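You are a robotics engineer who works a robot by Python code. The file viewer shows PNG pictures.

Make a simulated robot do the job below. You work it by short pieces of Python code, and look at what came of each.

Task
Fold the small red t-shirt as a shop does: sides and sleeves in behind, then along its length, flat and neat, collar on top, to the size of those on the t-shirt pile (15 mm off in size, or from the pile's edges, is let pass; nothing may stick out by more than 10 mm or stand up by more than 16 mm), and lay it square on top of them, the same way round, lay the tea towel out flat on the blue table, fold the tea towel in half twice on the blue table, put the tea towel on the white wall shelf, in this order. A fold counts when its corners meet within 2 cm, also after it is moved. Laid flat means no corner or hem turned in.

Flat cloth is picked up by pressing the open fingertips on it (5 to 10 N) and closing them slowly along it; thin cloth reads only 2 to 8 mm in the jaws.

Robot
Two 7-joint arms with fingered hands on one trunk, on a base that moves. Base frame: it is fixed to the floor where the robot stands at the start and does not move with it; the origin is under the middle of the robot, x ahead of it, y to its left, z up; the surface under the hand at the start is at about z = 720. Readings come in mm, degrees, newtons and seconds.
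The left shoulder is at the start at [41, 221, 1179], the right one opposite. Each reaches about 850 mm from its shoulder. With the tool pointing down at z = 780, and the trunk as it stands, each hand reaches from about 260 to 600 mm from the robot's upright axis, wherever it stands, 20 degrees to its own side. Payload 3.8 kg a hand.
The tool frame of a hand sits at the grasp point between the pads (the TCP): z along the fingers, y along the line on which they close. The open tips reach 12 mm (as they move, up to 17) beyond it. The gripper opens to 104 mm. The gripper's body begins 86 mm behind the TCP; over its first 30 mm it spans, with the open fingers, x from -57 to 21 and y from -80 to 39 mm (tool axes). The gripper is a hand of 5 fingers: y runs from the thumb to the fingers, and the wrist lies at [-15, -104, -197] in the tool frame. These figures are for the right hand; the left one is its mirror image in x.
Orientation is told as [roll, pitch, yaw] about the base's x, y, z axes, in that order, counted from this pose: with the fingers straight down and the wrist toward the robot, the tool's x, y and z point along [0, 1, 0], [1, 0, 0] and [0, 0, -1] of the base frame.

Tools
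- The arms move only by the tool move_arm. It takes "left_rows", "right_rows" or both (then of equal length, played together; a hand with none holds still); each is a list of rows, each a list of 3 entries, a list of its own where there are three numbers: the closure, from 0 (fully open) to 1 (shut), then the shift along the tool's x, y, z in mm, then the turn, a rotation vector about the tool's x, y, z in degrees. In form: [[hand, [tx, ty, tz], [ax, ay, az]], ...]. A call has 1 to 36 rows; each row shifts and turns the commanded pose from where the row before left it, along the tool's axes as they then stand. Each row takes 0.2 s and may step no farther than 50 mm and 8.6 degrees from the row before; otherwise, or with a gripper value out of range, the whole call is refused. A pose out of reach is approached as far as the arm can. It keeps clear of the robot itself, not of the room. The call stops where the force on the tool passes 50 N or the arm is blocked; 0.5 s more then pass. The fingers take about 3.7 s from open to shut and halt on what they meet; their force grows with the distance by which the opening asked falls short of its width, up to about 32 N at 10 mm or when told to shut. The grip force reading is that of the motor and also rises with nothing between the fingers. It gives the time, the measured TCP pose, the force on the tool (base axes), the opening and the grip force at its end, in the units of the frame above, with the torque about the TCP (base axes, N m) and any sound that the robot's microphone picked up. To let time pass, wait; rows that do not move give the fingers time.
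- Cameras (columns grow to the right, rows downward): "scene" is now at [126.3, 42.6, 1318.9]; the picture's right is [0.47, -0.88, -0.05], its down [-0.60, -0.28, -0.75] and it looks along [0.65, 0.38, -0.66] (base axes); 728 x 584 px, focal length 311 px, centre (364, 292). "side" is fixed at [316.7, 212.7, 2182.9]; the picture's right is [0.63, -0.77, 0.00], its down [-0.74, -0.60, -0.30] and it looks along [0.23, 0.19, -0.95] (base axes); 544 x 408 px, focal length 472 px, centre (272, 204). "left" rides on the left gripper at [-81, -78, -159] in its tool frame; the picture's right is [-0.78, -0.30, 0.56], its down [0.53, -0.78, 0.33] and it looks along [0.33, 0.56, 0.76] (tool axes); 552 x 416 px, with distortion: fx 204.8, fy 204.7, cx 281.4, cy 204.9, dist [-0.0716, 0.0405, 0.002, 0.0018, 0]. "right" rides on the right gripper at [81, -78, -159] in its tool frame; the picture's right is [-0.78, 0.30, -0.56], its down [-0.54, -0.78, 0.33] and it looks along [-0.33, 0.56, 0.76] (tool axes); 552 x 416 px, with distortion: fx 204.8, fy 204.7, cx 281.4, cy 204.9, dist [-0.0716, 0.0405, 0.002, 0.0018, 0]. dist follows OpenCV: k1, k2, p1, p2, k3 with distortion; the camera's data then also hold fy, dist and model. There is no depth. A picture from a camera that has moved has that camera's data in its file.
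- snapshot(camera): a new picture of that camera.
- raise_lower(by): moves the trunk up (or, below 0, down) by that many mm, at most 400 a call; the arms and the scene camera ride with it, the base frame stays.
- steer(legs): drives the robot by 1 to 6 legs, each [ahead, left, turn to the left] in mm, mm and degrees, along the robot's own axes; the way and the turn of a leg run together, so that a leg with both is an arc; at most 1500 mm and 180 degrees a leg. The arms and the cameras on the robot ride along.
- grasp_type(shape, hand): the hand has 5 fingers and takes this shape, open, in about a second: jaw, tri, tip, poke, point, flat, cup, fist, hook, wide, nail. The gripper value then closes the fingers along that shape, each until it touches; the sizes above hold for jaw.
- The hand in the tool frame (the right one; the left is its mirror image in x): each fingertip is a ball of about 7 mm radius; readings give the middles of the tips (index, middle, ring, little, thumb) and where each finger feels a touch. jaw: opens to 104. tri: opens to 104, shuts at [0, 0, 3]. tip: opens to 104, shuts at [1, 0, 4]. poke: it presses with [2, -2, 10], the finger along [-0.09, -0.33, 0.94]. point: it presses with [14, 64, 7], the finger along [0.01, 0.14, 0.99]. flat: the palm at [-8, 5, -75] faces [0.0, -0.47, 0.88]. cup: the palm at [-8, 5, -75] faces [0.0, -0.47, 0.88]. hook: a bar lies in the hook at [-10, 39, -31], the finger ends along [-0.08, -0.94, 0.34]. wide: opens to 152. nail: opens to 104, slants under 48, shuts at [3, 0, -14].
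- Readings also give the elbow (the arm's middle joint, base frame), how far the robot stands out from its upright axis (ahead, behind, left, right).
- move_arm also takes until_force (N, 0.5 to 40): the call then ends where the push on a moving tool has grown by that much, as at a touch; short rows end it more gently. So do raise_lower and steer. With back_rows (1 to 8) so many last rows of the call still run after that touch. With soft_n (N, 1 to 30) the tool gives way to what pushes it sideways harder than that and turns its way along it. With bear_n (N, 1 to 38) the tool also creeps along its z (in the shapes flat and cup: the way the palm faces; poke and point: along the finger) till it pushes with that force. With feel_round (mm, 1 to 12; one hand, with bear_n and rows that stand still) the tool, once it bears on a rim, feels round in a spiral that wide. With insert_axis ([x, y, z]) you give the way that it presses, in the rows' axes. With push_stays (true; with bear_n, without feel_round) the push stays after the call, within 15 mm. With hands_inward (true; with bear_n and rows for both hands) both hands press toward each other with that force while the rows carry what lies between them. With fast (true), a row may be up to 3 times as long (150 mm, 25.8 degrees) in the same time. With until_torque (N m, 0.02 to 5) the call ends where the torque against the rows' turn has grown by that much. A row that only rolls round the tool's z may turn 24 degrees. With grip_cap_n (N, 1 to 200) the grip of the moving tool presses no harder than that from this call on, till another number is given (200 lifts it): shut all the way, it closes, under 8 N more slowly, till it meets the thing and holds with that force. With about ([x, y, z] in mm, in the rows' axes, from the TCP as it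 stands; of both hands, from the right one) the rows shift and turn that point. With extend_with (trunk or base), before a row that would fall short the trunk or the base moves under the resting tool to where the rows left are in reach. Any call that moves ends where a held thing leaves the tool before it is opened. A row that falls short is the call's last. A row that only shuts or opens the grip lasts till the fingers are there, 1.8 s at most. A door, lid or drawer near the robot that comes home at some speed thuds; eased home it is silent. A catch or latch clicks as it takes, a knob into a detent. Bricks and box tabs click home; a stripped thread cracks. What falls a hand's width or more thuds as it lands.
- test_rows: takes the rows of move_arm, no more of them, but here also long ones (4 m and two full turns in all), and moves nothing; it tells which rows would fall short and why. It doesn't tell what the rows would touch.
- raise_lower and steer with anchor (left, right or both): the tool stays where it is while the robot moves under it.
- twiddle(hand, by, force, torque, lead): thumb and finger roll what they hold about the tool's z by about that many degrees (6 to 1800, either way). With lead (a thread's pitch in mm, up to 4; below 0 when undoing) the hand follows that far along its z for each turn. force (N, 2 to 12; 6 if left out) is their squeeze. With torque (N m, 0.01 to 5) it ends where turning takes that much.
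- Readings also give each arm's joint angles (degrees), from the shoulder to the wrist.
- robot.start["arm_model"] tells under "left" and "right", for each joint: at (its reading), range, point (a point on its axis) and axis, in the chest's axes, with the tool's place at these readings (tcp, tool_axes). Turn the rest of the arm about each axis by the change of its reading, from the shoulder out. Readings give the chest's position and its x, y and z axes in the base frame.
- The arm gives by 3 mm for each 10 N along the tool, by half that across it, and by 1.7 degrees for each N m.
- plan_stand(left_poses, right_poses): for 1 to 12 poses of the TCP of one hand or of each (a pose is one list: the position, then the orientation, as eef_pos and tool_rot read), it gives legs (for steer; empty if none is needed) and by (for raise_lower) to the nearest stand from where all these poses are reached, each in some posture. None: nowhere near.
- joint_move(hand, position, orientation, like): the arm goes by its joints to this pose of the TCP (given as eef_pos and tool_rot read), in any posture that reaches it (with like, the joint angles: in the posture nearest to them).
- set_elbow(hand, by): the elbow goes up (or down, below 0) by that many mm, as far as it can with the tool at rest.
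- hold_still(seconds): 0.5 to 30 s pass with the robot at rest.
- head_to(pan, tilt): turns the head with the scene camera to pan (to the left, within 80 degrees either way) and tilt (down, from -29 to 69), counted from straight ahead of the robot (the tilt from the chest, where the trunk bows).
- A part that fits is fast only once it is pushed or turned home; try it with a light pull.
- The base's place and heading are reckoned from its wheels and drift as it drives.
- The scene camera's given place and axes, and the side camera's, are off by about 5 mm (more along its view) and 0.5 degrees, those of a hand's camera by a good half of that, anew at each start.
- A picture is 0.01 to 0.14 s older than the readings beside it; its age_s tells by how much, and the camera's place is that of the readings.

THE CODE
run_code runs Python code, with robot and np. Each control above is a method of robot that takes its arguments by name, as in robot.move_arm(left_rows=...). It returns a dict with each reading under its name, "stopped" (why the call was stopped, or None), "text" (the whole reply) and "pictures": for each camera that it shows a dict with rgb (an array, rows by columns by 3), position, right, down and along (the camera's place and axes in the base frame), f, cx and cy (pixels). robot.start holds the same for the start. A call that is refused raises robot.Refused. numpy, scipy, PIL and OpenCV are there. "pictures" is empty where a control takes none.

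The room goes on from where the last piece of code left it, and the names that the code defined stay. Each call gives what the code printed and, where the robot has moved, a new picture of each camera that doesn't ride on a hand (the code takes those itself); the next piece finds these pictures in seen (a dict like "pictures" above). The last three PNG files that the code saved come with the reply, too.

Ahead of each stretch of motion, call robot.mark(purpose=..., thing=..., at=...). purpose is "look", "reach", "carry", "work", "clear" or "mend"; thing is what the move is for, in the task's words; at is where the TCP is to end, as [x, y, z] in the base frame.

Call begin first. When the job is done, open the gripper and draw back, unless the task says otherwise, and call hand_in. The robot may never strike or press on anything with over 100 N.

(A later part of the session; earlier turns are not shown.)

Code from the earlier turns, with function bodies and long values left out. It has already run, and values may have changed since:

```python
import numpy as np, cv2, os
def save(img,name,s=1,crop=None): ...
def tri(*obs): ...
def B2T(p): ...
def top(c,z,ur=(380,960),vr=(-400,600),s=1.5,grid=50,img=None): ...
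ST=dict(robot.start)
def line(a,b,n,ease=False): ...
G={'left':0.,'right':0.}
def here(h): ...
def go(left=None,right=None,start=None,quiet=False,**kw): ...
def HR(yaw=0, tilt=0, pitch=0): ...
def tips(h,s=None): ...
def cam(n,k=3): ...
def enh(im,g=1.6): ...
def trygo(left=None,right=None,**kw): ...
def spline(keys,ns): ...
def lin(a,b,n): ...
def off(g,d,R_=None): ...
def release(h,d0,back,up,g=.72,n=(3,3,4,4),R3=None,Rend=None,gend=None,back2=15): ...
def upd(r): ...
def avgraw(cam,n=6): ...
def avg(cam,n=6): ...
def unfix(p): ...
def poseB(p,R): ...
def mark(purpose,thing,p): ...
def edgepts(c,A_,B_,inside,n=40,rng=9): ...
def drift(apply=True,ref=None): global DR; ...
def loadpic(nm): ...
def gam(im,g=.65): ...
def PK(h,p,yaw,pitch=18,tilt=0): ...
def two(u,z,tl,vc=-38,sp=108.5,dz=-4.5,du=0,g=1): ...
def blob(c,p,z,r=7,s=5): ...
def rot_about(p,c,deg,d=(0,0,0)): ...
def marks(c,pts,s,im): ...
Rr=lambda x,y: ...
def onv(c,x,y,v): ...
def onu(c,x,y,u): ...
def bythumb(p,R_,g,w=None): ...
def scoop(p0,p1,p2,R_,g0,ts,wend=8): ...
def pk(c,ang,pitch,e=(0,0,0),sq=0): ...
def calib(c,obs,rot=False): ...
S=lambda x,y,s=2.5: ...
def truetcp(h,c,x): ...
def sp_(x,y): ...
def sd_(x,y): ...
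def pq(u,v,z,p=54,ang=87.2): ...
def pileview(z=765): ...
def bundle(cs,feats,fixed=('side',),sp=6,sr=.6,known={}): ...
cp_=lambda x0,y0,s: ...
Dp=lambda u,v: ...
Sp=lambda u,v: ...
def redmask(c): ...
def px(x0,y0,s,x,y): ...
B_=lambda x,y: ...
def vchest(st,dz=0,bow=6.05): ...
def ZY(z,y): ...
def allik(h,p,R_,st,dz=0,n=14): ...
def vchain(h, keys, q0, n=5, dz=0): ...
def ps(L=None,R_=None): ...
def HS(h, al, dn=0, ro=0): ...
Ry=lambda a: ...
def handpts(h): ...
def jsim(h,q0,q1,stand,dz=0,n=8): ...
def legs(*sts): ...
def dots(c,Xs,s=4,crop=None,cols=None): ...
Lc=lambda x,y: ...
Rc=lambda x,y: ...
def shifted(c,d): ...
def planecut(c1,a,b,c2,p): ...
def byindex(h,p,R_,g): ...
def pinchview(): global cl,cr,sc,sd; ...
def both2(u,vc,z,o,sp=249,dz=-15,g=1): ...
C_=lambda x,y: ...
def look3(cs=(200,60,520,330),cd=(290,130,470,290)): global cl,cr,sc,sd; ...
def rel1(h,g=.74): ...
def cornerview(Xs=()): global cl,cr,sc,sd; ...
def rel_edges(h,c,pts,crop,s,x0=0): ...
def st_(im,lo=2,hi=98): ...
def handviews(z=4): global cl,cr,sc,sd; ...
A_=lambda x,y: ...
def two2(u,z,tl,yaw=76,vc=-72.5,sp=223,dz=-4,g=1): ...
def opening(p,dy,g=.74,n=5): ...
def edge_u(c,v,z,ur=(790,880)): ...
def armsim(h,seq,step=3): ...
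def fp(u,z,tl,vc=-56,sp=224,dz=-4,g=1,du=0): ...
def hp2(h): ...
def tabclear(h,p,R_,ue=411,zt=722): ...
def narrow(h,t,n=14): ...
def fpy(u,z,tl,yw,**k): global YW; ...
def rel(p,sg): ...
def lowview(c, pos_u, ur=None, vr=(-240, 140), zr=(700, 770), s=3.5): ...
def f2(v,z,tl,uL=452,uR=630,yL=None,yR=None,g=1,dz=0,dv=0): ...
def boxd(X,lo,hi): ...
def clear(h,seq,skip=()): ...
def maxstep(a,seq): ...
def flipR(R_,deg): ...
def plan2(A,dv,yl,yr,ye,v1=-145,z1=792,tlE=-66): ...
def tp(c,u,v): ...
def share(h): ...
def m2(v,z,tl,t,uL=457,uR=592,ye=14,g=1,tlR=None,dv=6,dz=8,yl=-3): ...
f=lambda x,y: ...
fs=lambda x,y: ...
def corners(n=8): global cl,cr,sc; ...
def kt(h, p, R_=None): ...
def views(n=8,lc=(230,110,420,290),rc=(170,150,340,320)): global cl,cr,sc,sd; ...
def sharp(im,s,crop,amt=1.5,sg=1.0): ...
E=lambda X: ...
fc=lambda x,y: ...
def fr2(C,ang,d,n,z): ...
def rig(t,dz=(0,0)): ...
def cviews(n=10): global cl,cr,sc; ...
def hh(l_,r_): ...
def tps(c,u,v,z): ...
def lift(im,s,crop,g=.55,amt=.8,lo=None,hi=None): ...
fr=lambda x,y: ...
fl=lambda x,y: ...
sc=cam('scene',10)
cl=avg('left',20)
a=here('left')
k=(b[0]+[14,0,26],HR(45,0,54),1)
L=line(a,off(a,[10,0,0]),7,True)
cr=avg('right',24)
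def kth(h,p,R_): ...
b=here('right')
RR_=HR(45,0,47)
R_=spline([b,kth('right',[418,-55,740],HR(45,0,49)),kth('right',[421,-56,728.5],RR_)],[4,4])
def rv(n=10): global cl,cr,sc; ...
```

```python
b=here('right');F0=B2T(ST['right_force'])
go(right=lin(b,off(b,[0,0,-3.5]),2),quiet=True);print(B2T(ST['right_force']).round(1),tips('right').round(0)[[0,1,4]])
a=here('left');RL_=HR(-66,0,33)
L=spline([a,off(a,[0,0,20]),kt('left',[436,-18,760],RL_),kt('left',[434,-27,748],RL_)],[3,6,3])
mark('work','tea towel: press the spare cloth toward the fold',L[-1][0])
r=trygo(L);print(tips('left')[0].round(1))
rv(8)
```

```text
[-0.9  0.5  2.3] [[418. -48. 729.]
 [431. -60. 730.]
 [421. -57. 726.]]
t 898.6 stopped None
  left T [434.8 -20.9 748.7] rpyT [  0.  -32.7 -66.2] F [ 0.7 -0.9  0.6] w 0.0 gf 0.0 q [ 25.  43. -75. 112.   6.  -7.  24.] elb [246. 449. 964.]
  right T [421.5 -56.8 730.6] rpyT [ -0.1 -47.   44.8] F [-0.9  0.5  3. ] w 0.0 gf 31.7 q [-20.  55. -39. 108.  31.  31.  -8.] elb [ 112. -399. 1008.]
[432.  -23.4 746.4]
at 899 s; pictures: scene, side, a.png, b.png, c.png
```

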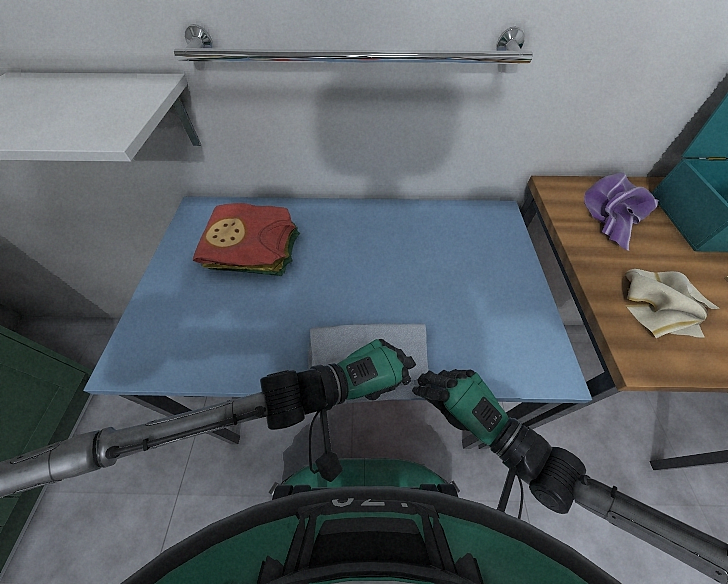

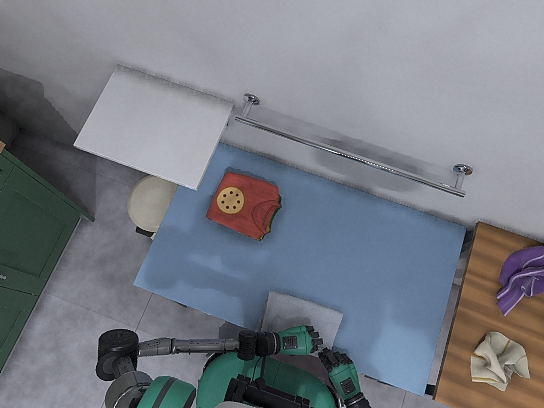

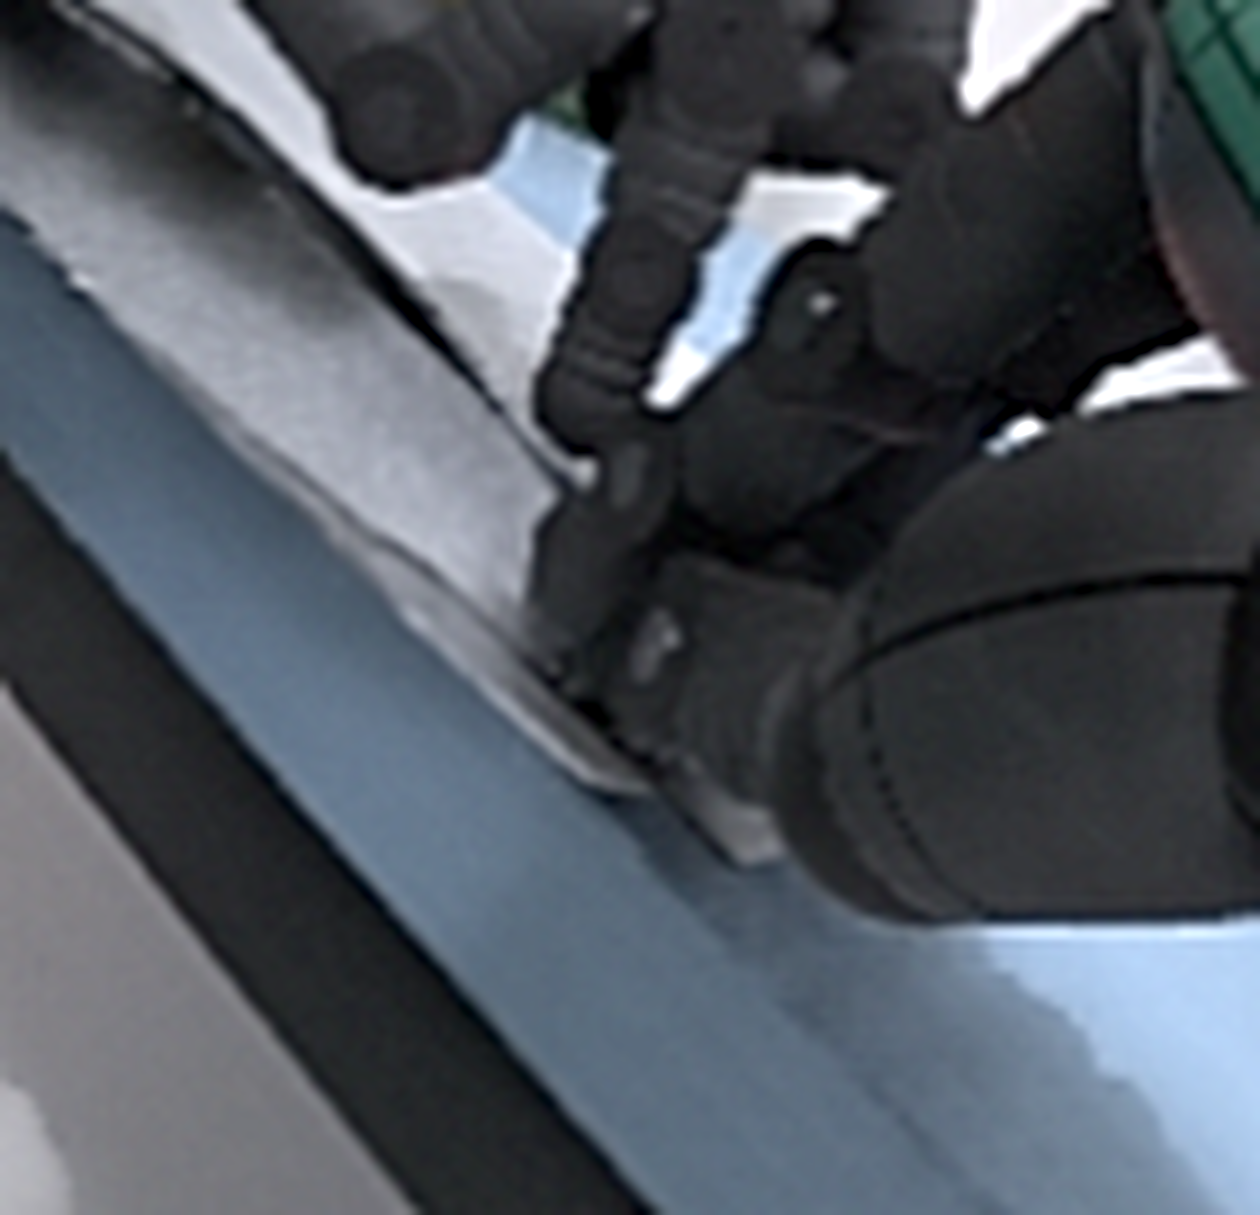

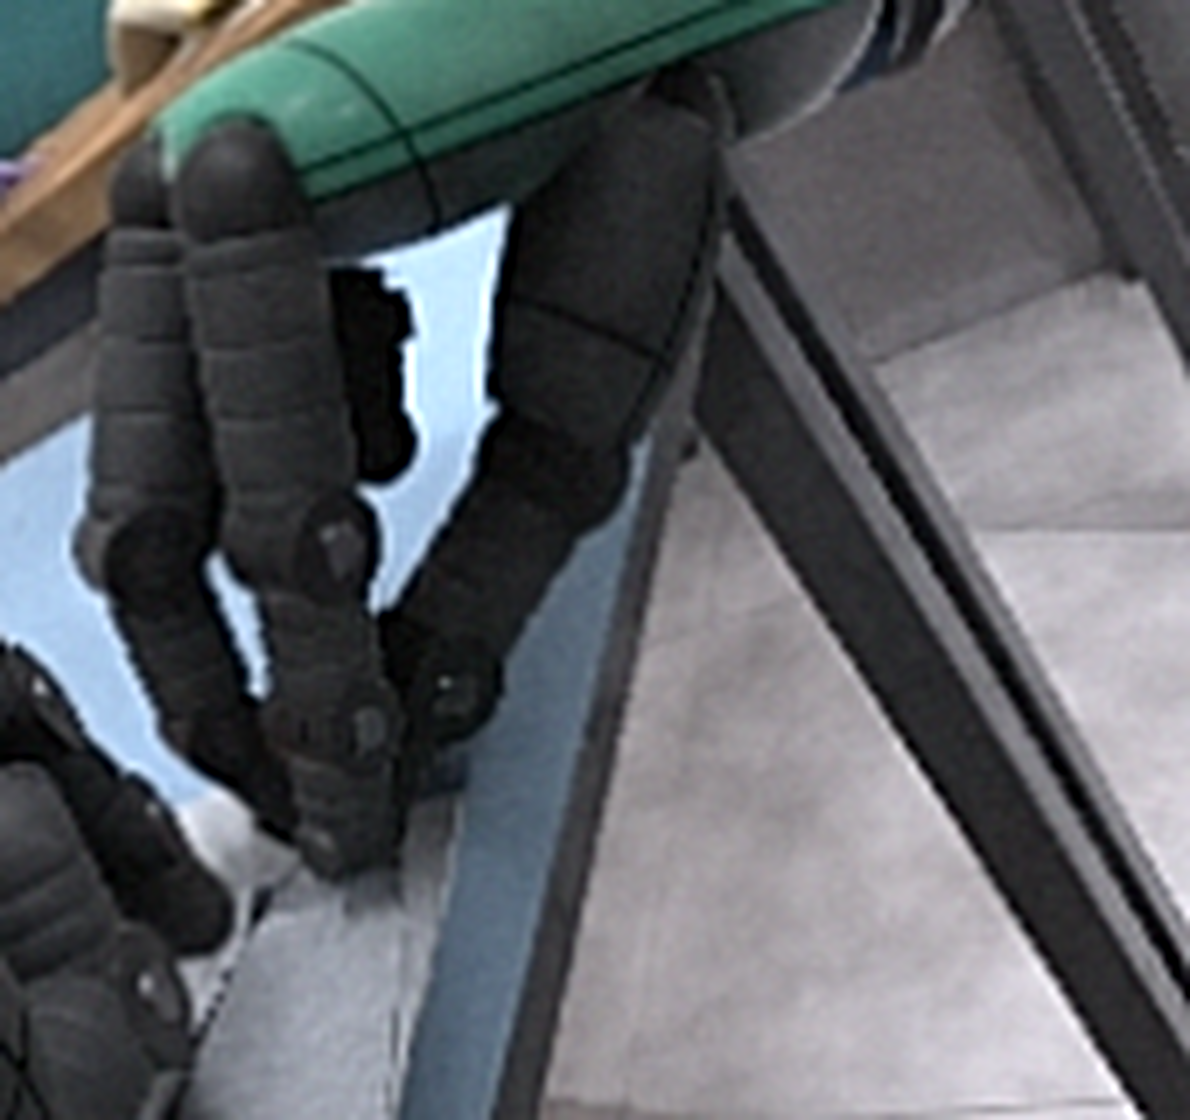

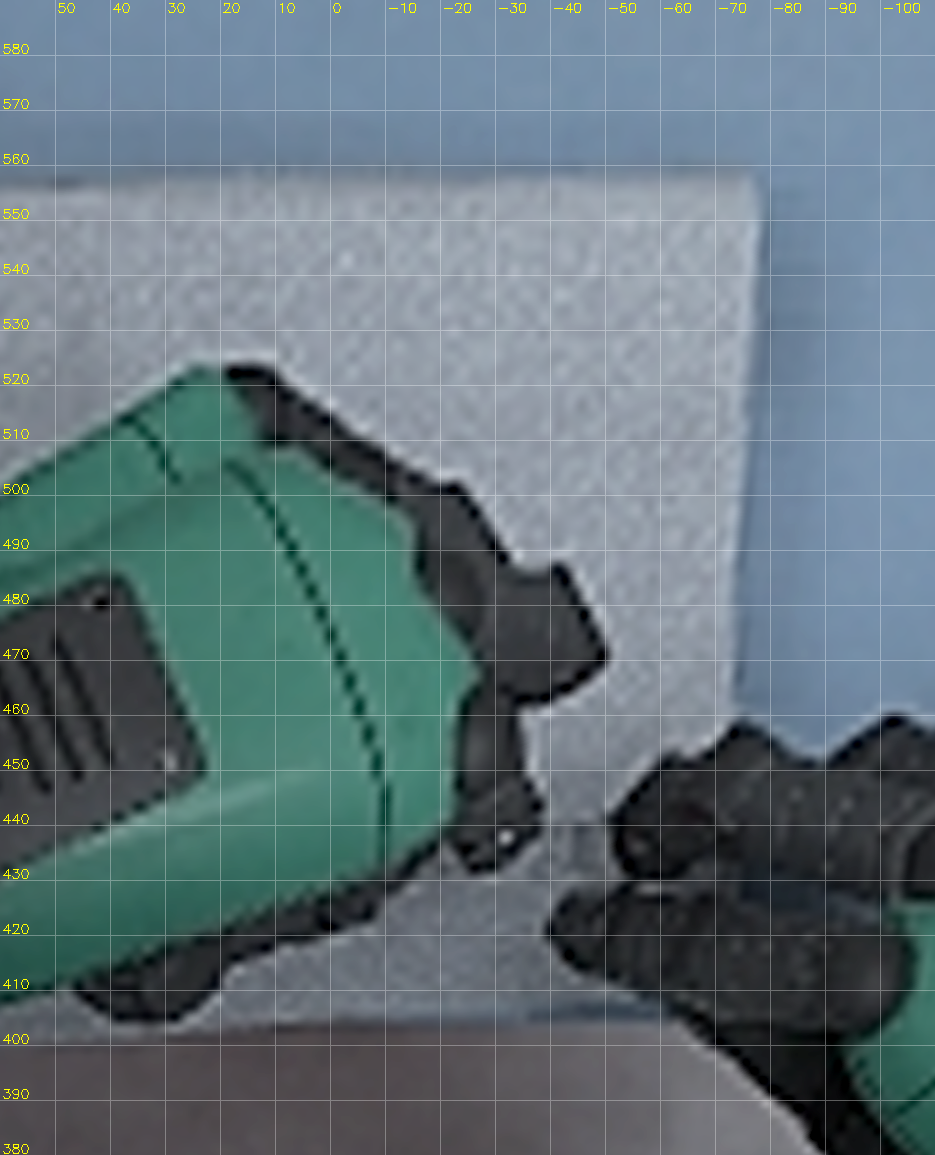

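```python
a=here('left')
L=spline([a,kt('left',[438,-25,739]),kt('left',[444,-27,731.5])],[3,4])
r=trygo(L);print(tips('left')[0].round(1),tips('right').round(0)[[0,1,4]])
rv(8)
```

```text
t 900.3 stopped None
  left T [446.  -24.1 734.4] rpyT [ -0.1 -32.7 -66.2] F [ 0.1 -1.2  3.1] w 0.0 gf 0.1 q [ 26.  41. -76. 107.   7.  -4.  24.] elb [253. 440. 961.]
  right T [421.3 -56.8 730.6] rpyT [ -0.1 -47.   44.8] F [-0.8  0.8  2.6] w 0.0 gf 31.8 q [-20.  55. -39. 108.  31.  31.  -8.] elb [ 112. -399. 1008.]
[444.4 -26.3 731.4] [[417. -48. 729.]
 [431. -60. 729.]
 [420. -57. 725.]]
at 900 s; pictures: scene, side, a.png, b.png, c.png
```

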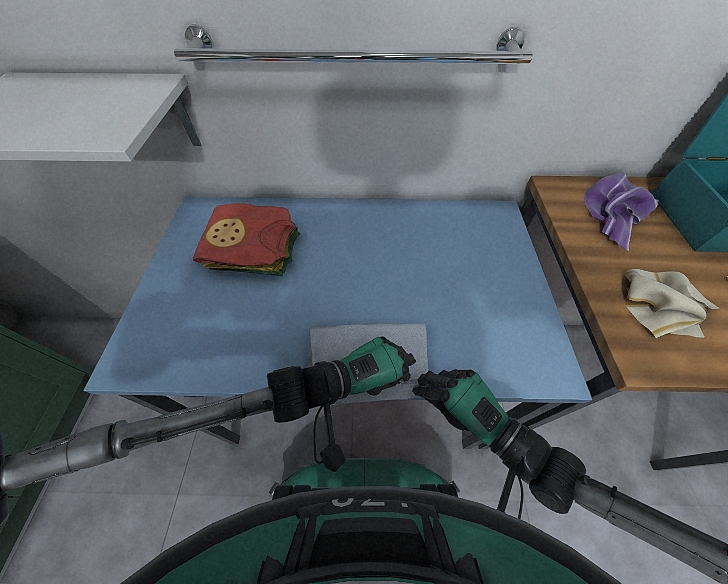

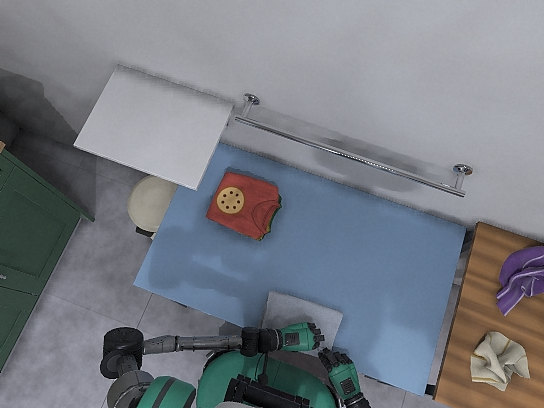

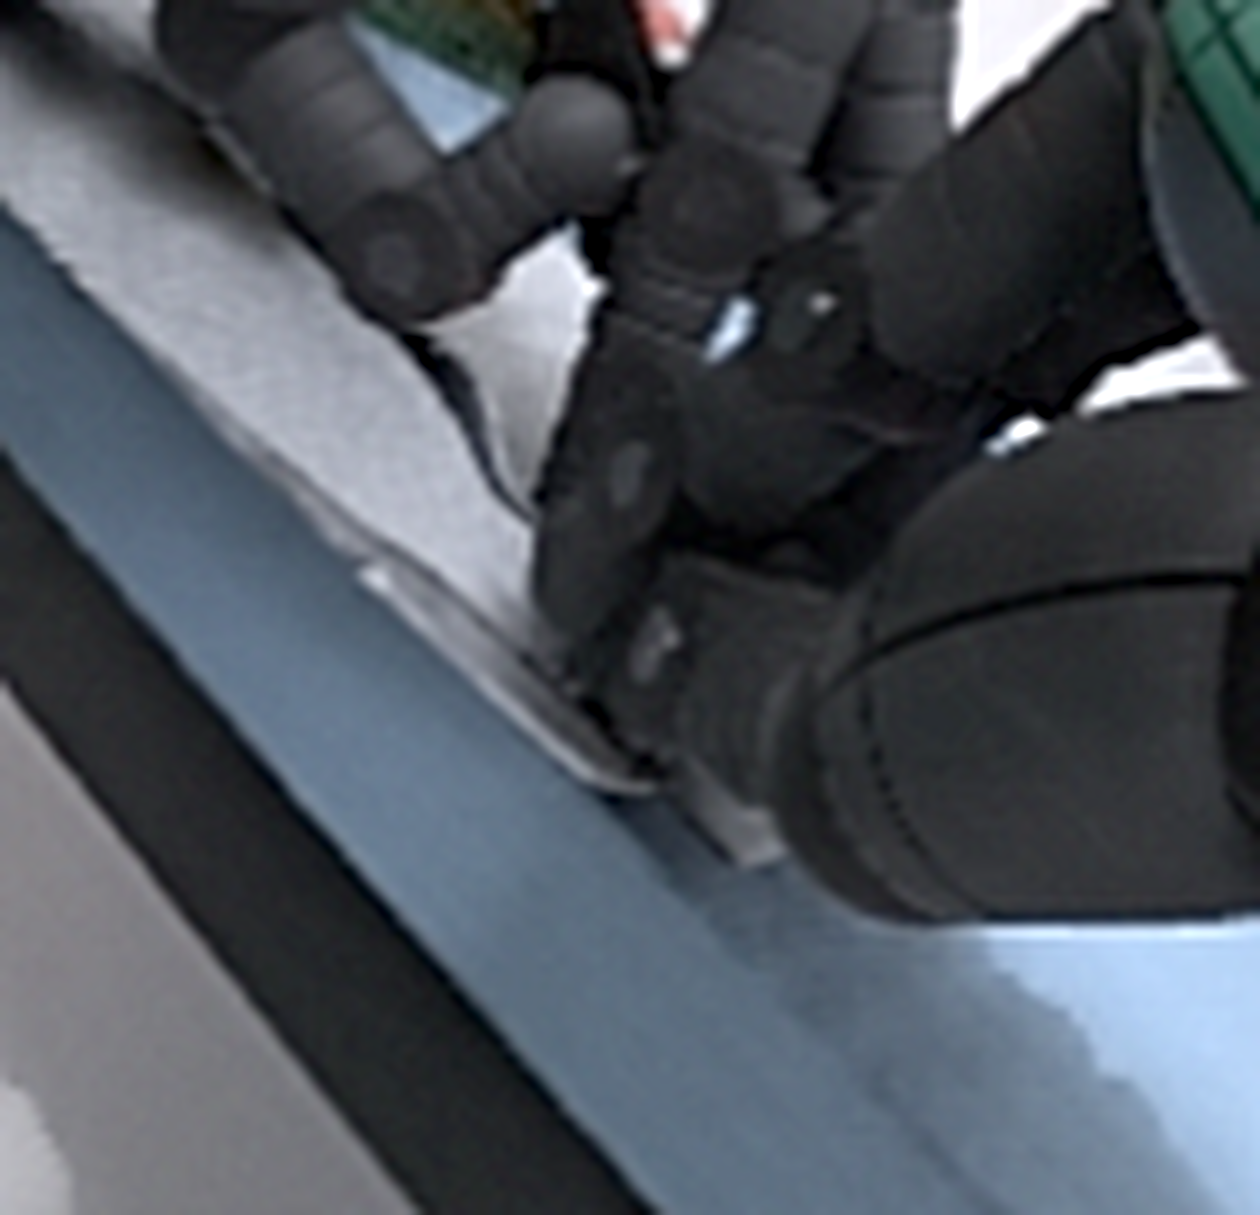

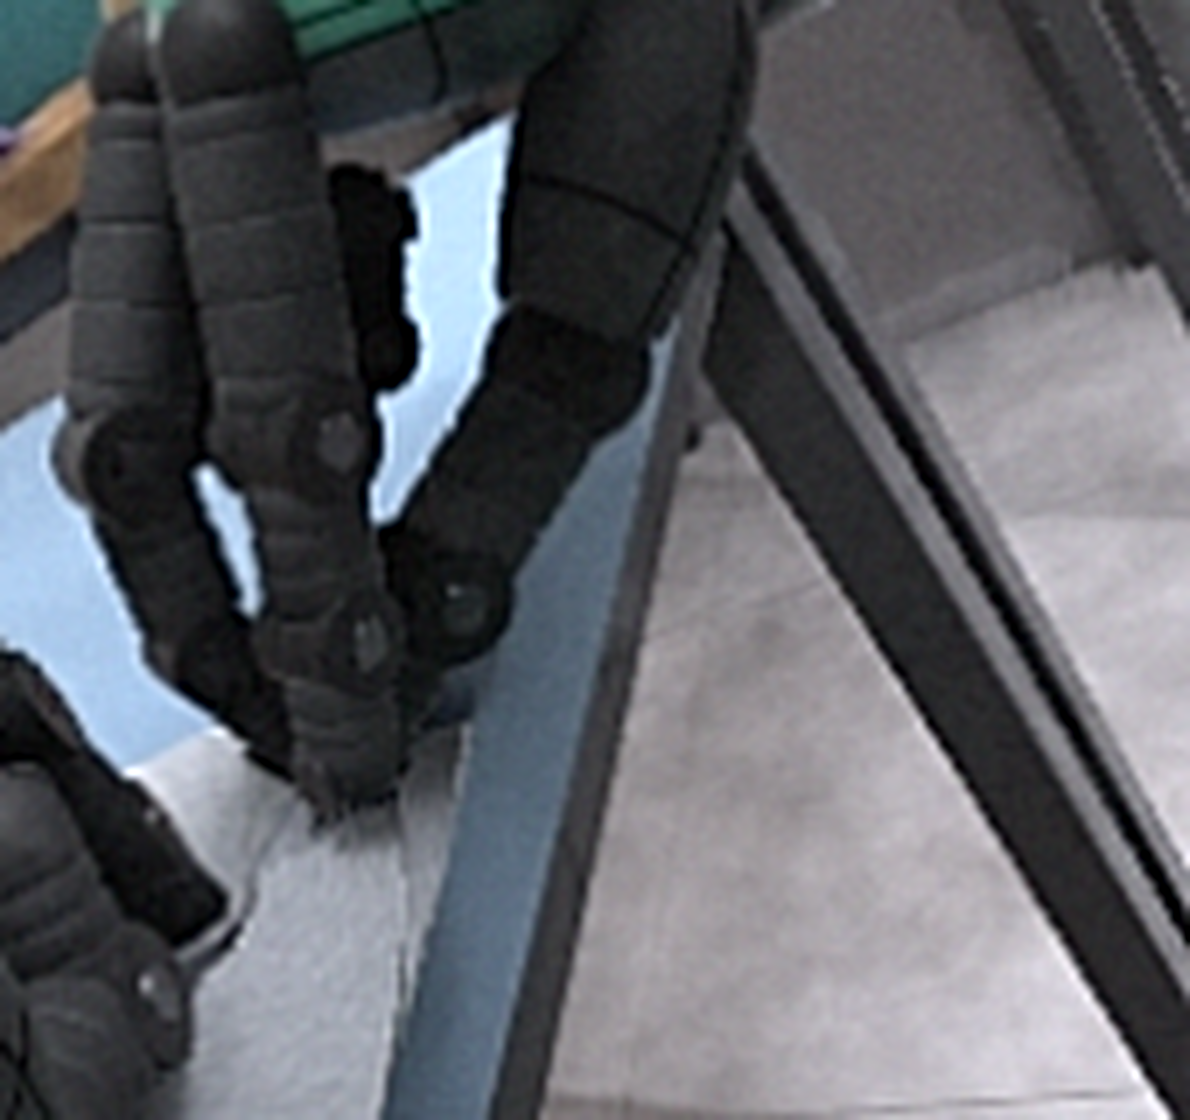

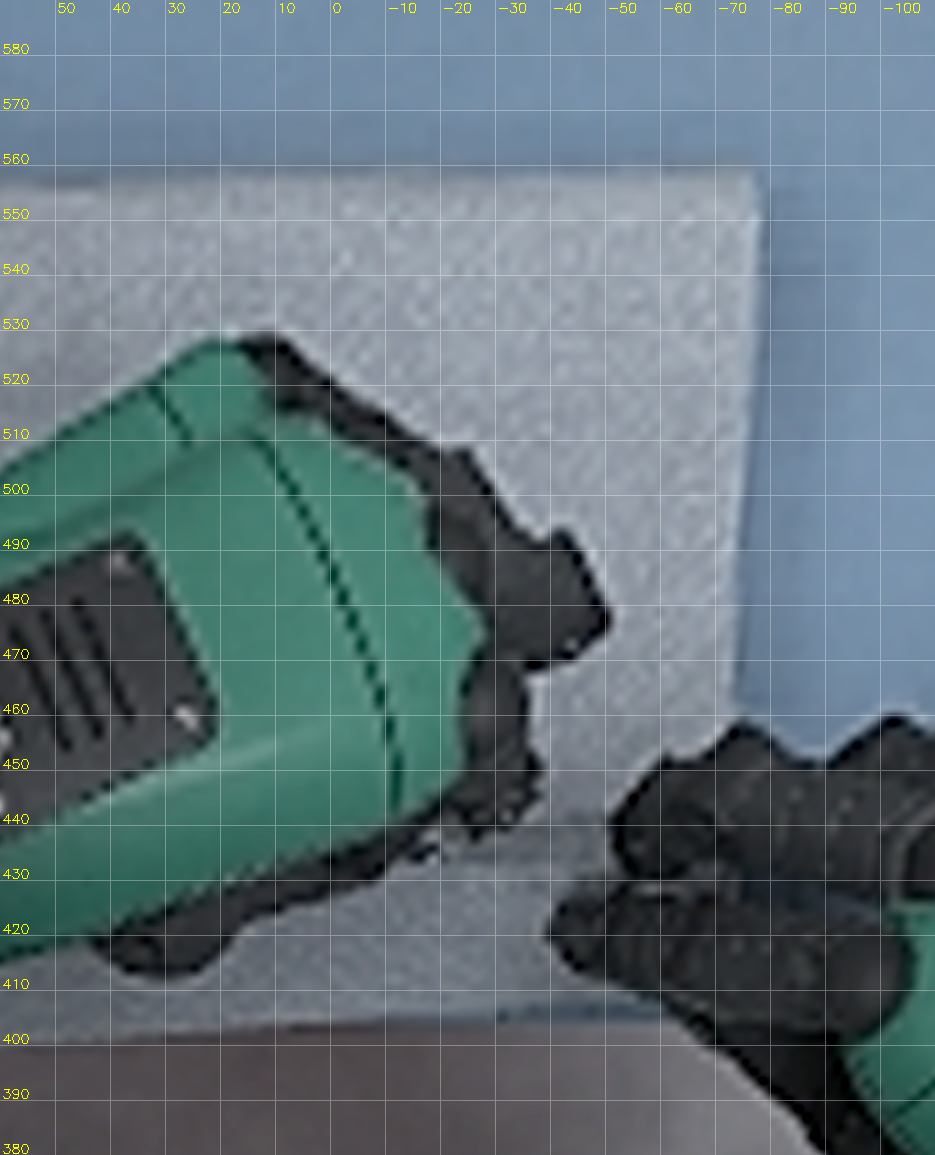

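```python
a=here('left');go([a]*3,bear_n=5,push_stays=True,quiet=True)
sR=release('right',[0,0,2.5],32,22,g=.8,n=(2,3,5,3),back2=12)
print(clear('right',sR))
mark('clear','tea towel: upper corners',sR[-1][0])
r=trygo(right=sR);print(tips('right').round(0)[[0,1,4]],tips('left')[0].round(1))
cr=avg('right',16);cl=avg('left',16);sc=cam('scene',10)
save(lift(cr['rgb'],10,(215,190,345,305),.9,.7),'a.png');save(lift(cl['rgb'],12,(270,180,365,275),.9,.7),'b.png')
save(enh(top(sc,726,(380,590),(-110,60),5.5,10),1.2),'c.png')
```

```text
{'table': (-5, 0, 1)}
t 904.1 stopped None
  left T [446.7 -24.8 734.2] rpyT [ -0.1 -32.8 -66.2] F [ 0.7 -1.   5.5] w 0.0 gf 0.0 q [ 26.  40. -76. 107.   7.  -4.  24.] elb [254. 439. 960.]
  right T [395.  -83.3 761. ] rpyT [  0.3 -46.6  44.5] F [-0.3  0.5  0.4] w 22.2 gf 0.1 q [-31.  63. -32. 116.  36.  34. -11.] elb [ 103. -426. 1052.]
[[400. -66. 771.]
 [412. -80. 772.]
 [388. -91. 745.]] [445.3 -27.4 732. ]
at 904 s; pictures: scene, side, a.png, b.png, c.png
```

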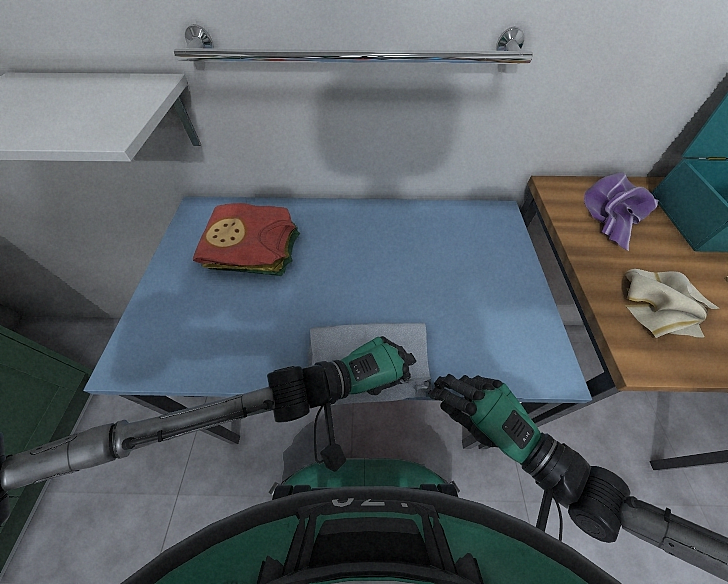

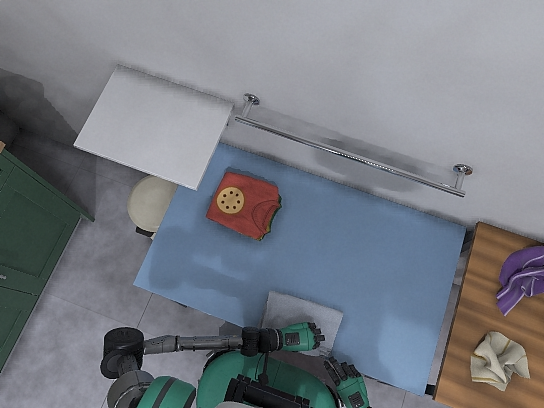

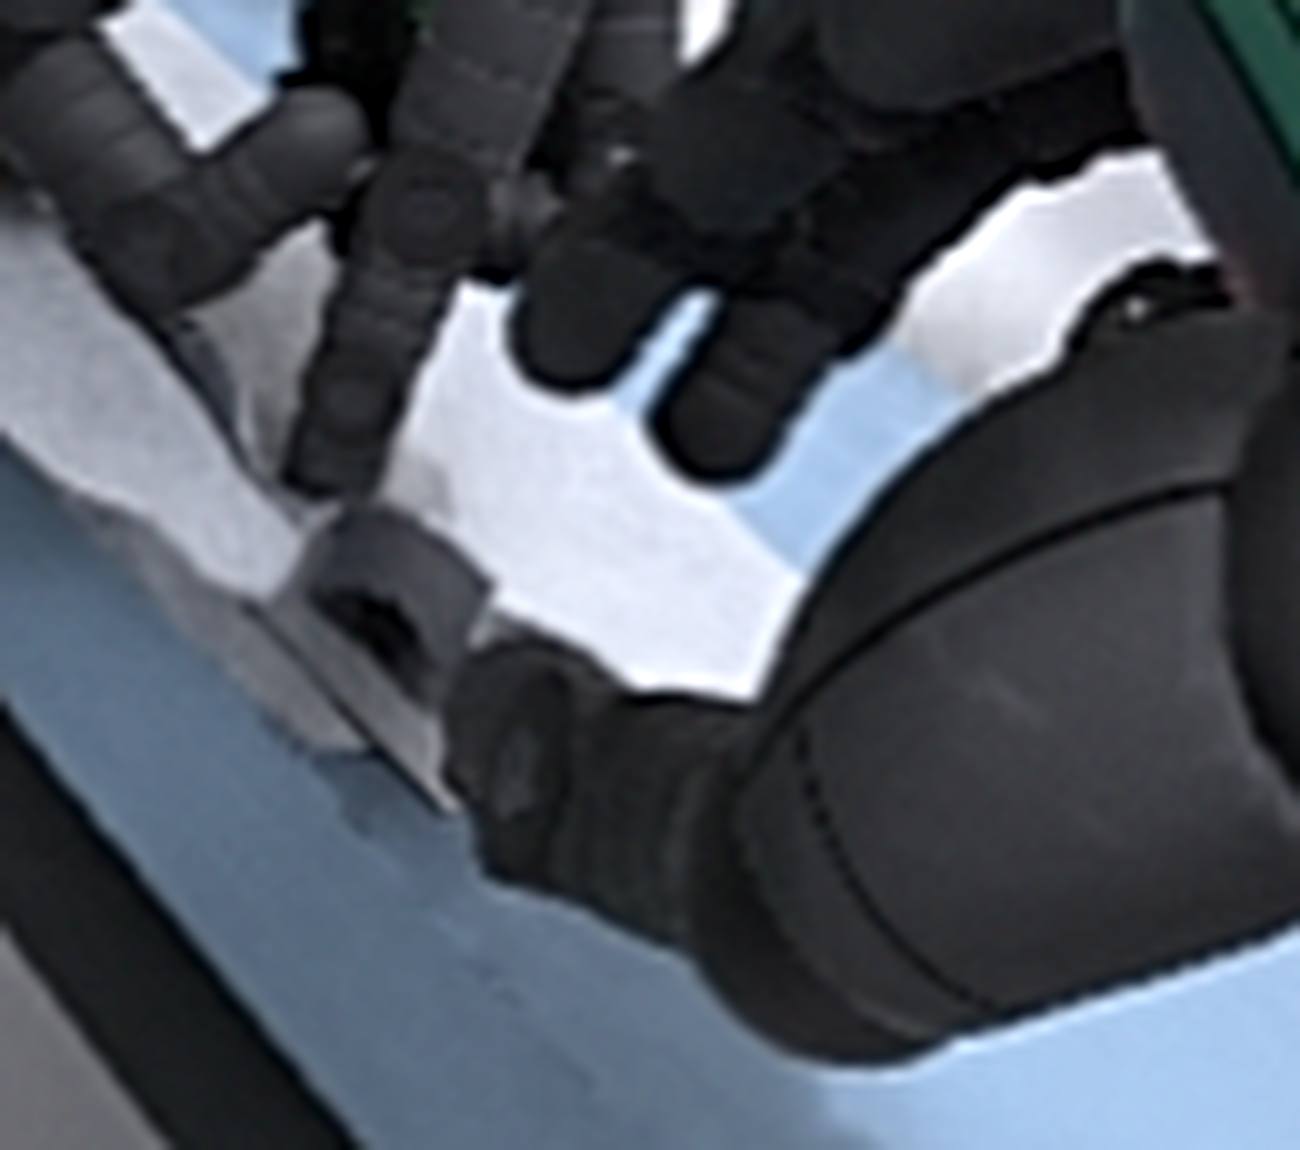

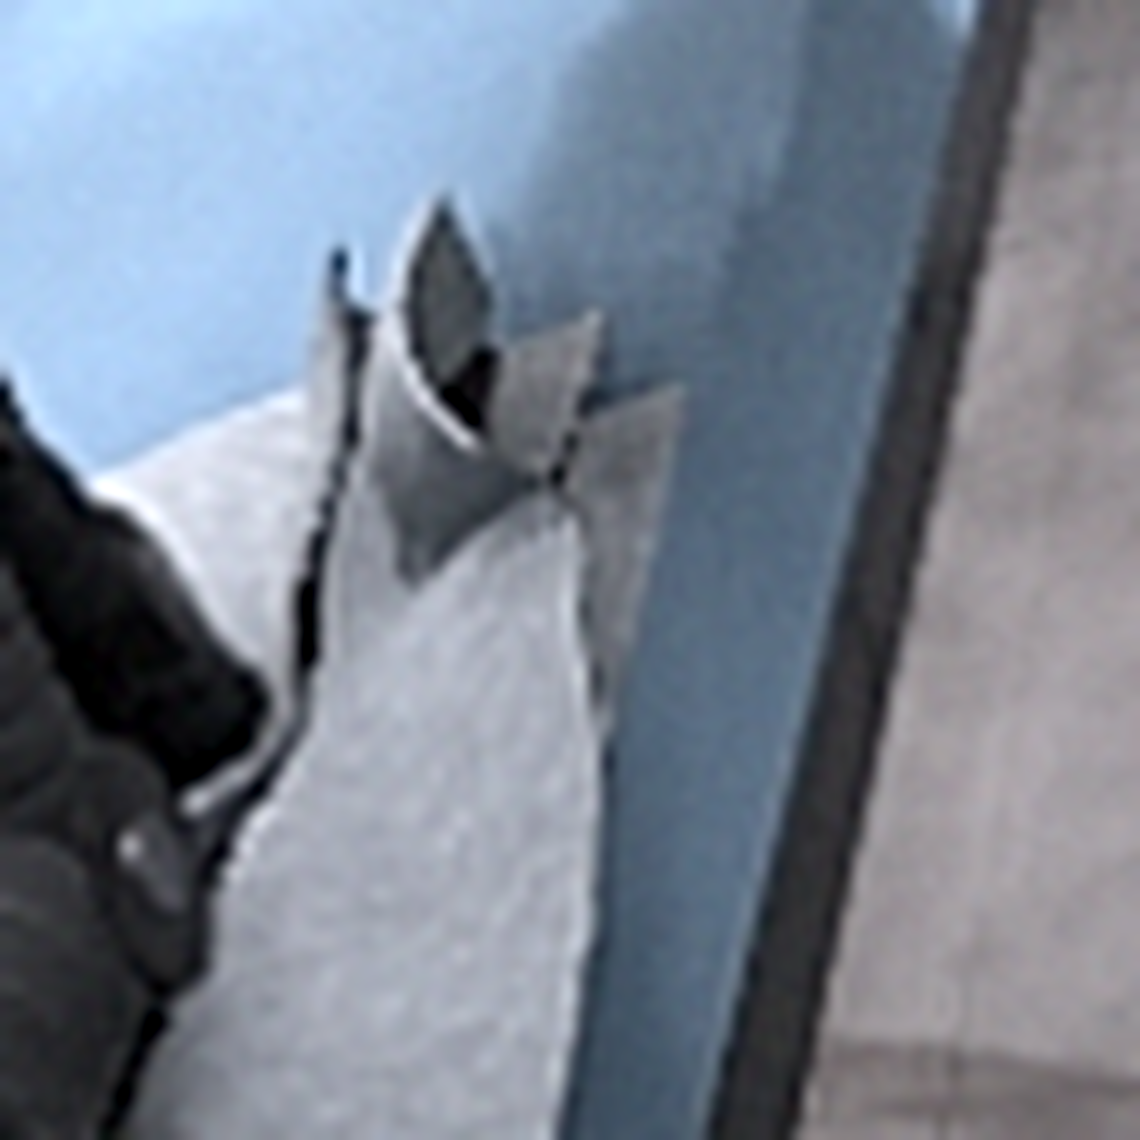

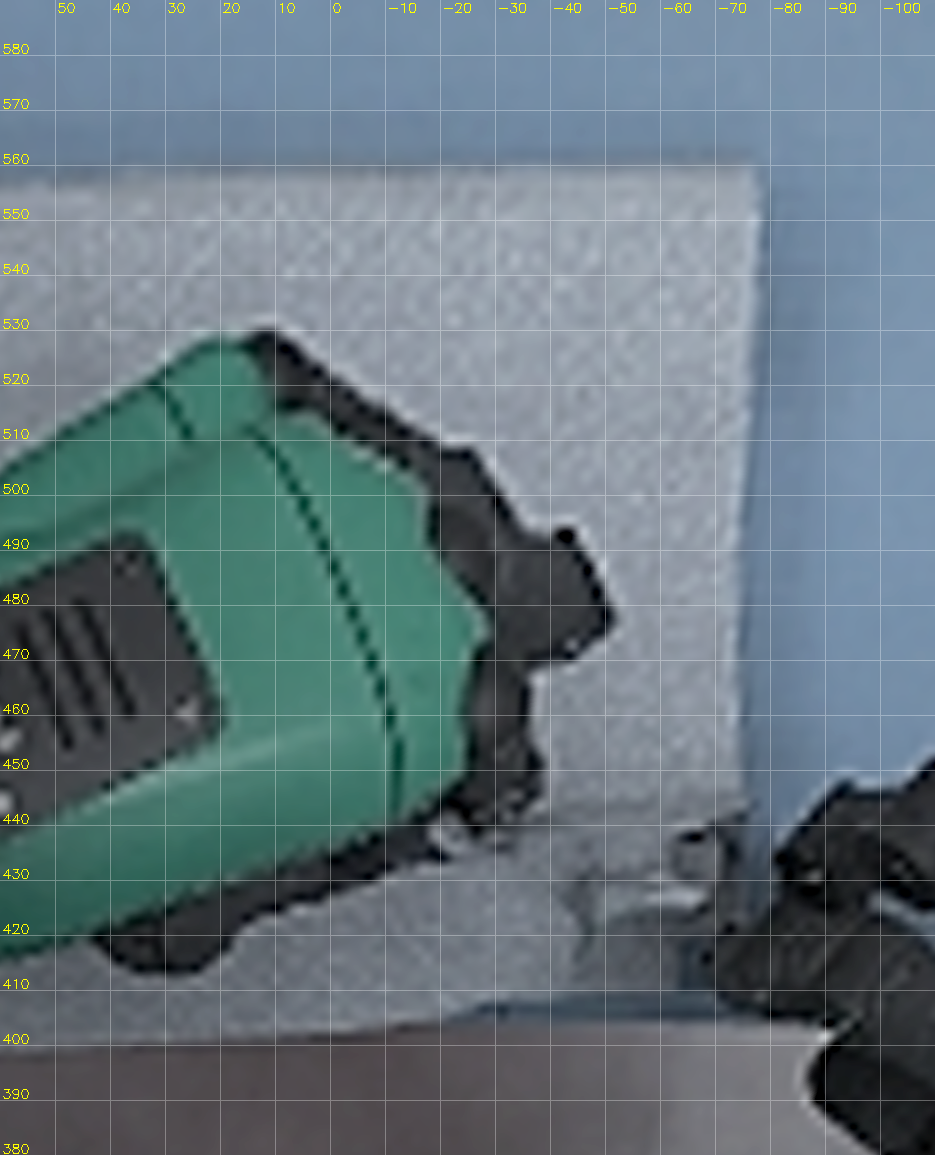

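```python
fr=lambda x,y:(cr,*px(215,190,10,x,y));fl=lambda x,y:(cl,*px(270,180,12,x,y))
for n,l_,r_ in [('L1',(685,385),(305,745)),('L2',(602,312),(450,810)),('L3',(443,192),(495,585)),('L3base',(560,490),(255,602))]:
    X,e=tri(fl(*l_),fr(*r_));print(n,B2T(X).round(1),e)
upd(robot.grasp_type(shape='poke',hand='right'));G['right']=0.
b=here('right');RR_=HR(60,0,35)
R_=spline([b,kt('right',[440,-76,765],HR(55,0,40)),kt('right',[456,-62,746],RR_)],[5,4])
print(clear('right',R_))
mark('work','tea towel: smooth the corners down',R_[-1][0])
r=trygo(right=R_);print(tips('right')[0].round(1))
def rv(n=12):
    global cl,cr,sc
    cr=avg('right',n);cl=avg('left',n);sc=cam('scene',n)
    save(lift(cr['rgb'],11,(195,185,305,280),1.,.7),'a.png');save(lift(cl['rgb'],12,(262,175,362,270),1.,.7),'b.png')
    save(enh(top(sc,726,(380,590),(-110,60),5.5,10),1.2),'c.png')
rv()
```

```text
L1 [413.1 -65.6 718.8] [6.3, 6.3]
L2 [424.9 -78.9 720.2] [5.9, 5.9]
L3 [422.  -67.7 743.2] [5.8, 5.8]
L3base [416.7 -48.8 724.3] [6.6, 6.6]
{'wood': (63, 7, 11), 'table': (11, 8, 1)}
t 908.0 stopped None
  left T [446.5 -24.8 733.9] rpyT [ -0.1 -32.8 -66.2] F [0.2 0.  4.9] w 0.0 gf 0.0 q [ 26.  40. -76. 107.   7.  -4.  24.] elb [254. 439. 960.]
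  right T [455.5 -68.1 747.6] rpyT [ -0.2 -35.4  60.3] F [-0.4  0.7  0.6] w 0.0 gf 0.0 q [  8.  69. -57. 112.  12.  19.  24.] elb [ 192. -433. 1054.]
[455.6 -64.5 745.6]
at 908 s; pictures: scene, side, a.png, b.png, c.png
```

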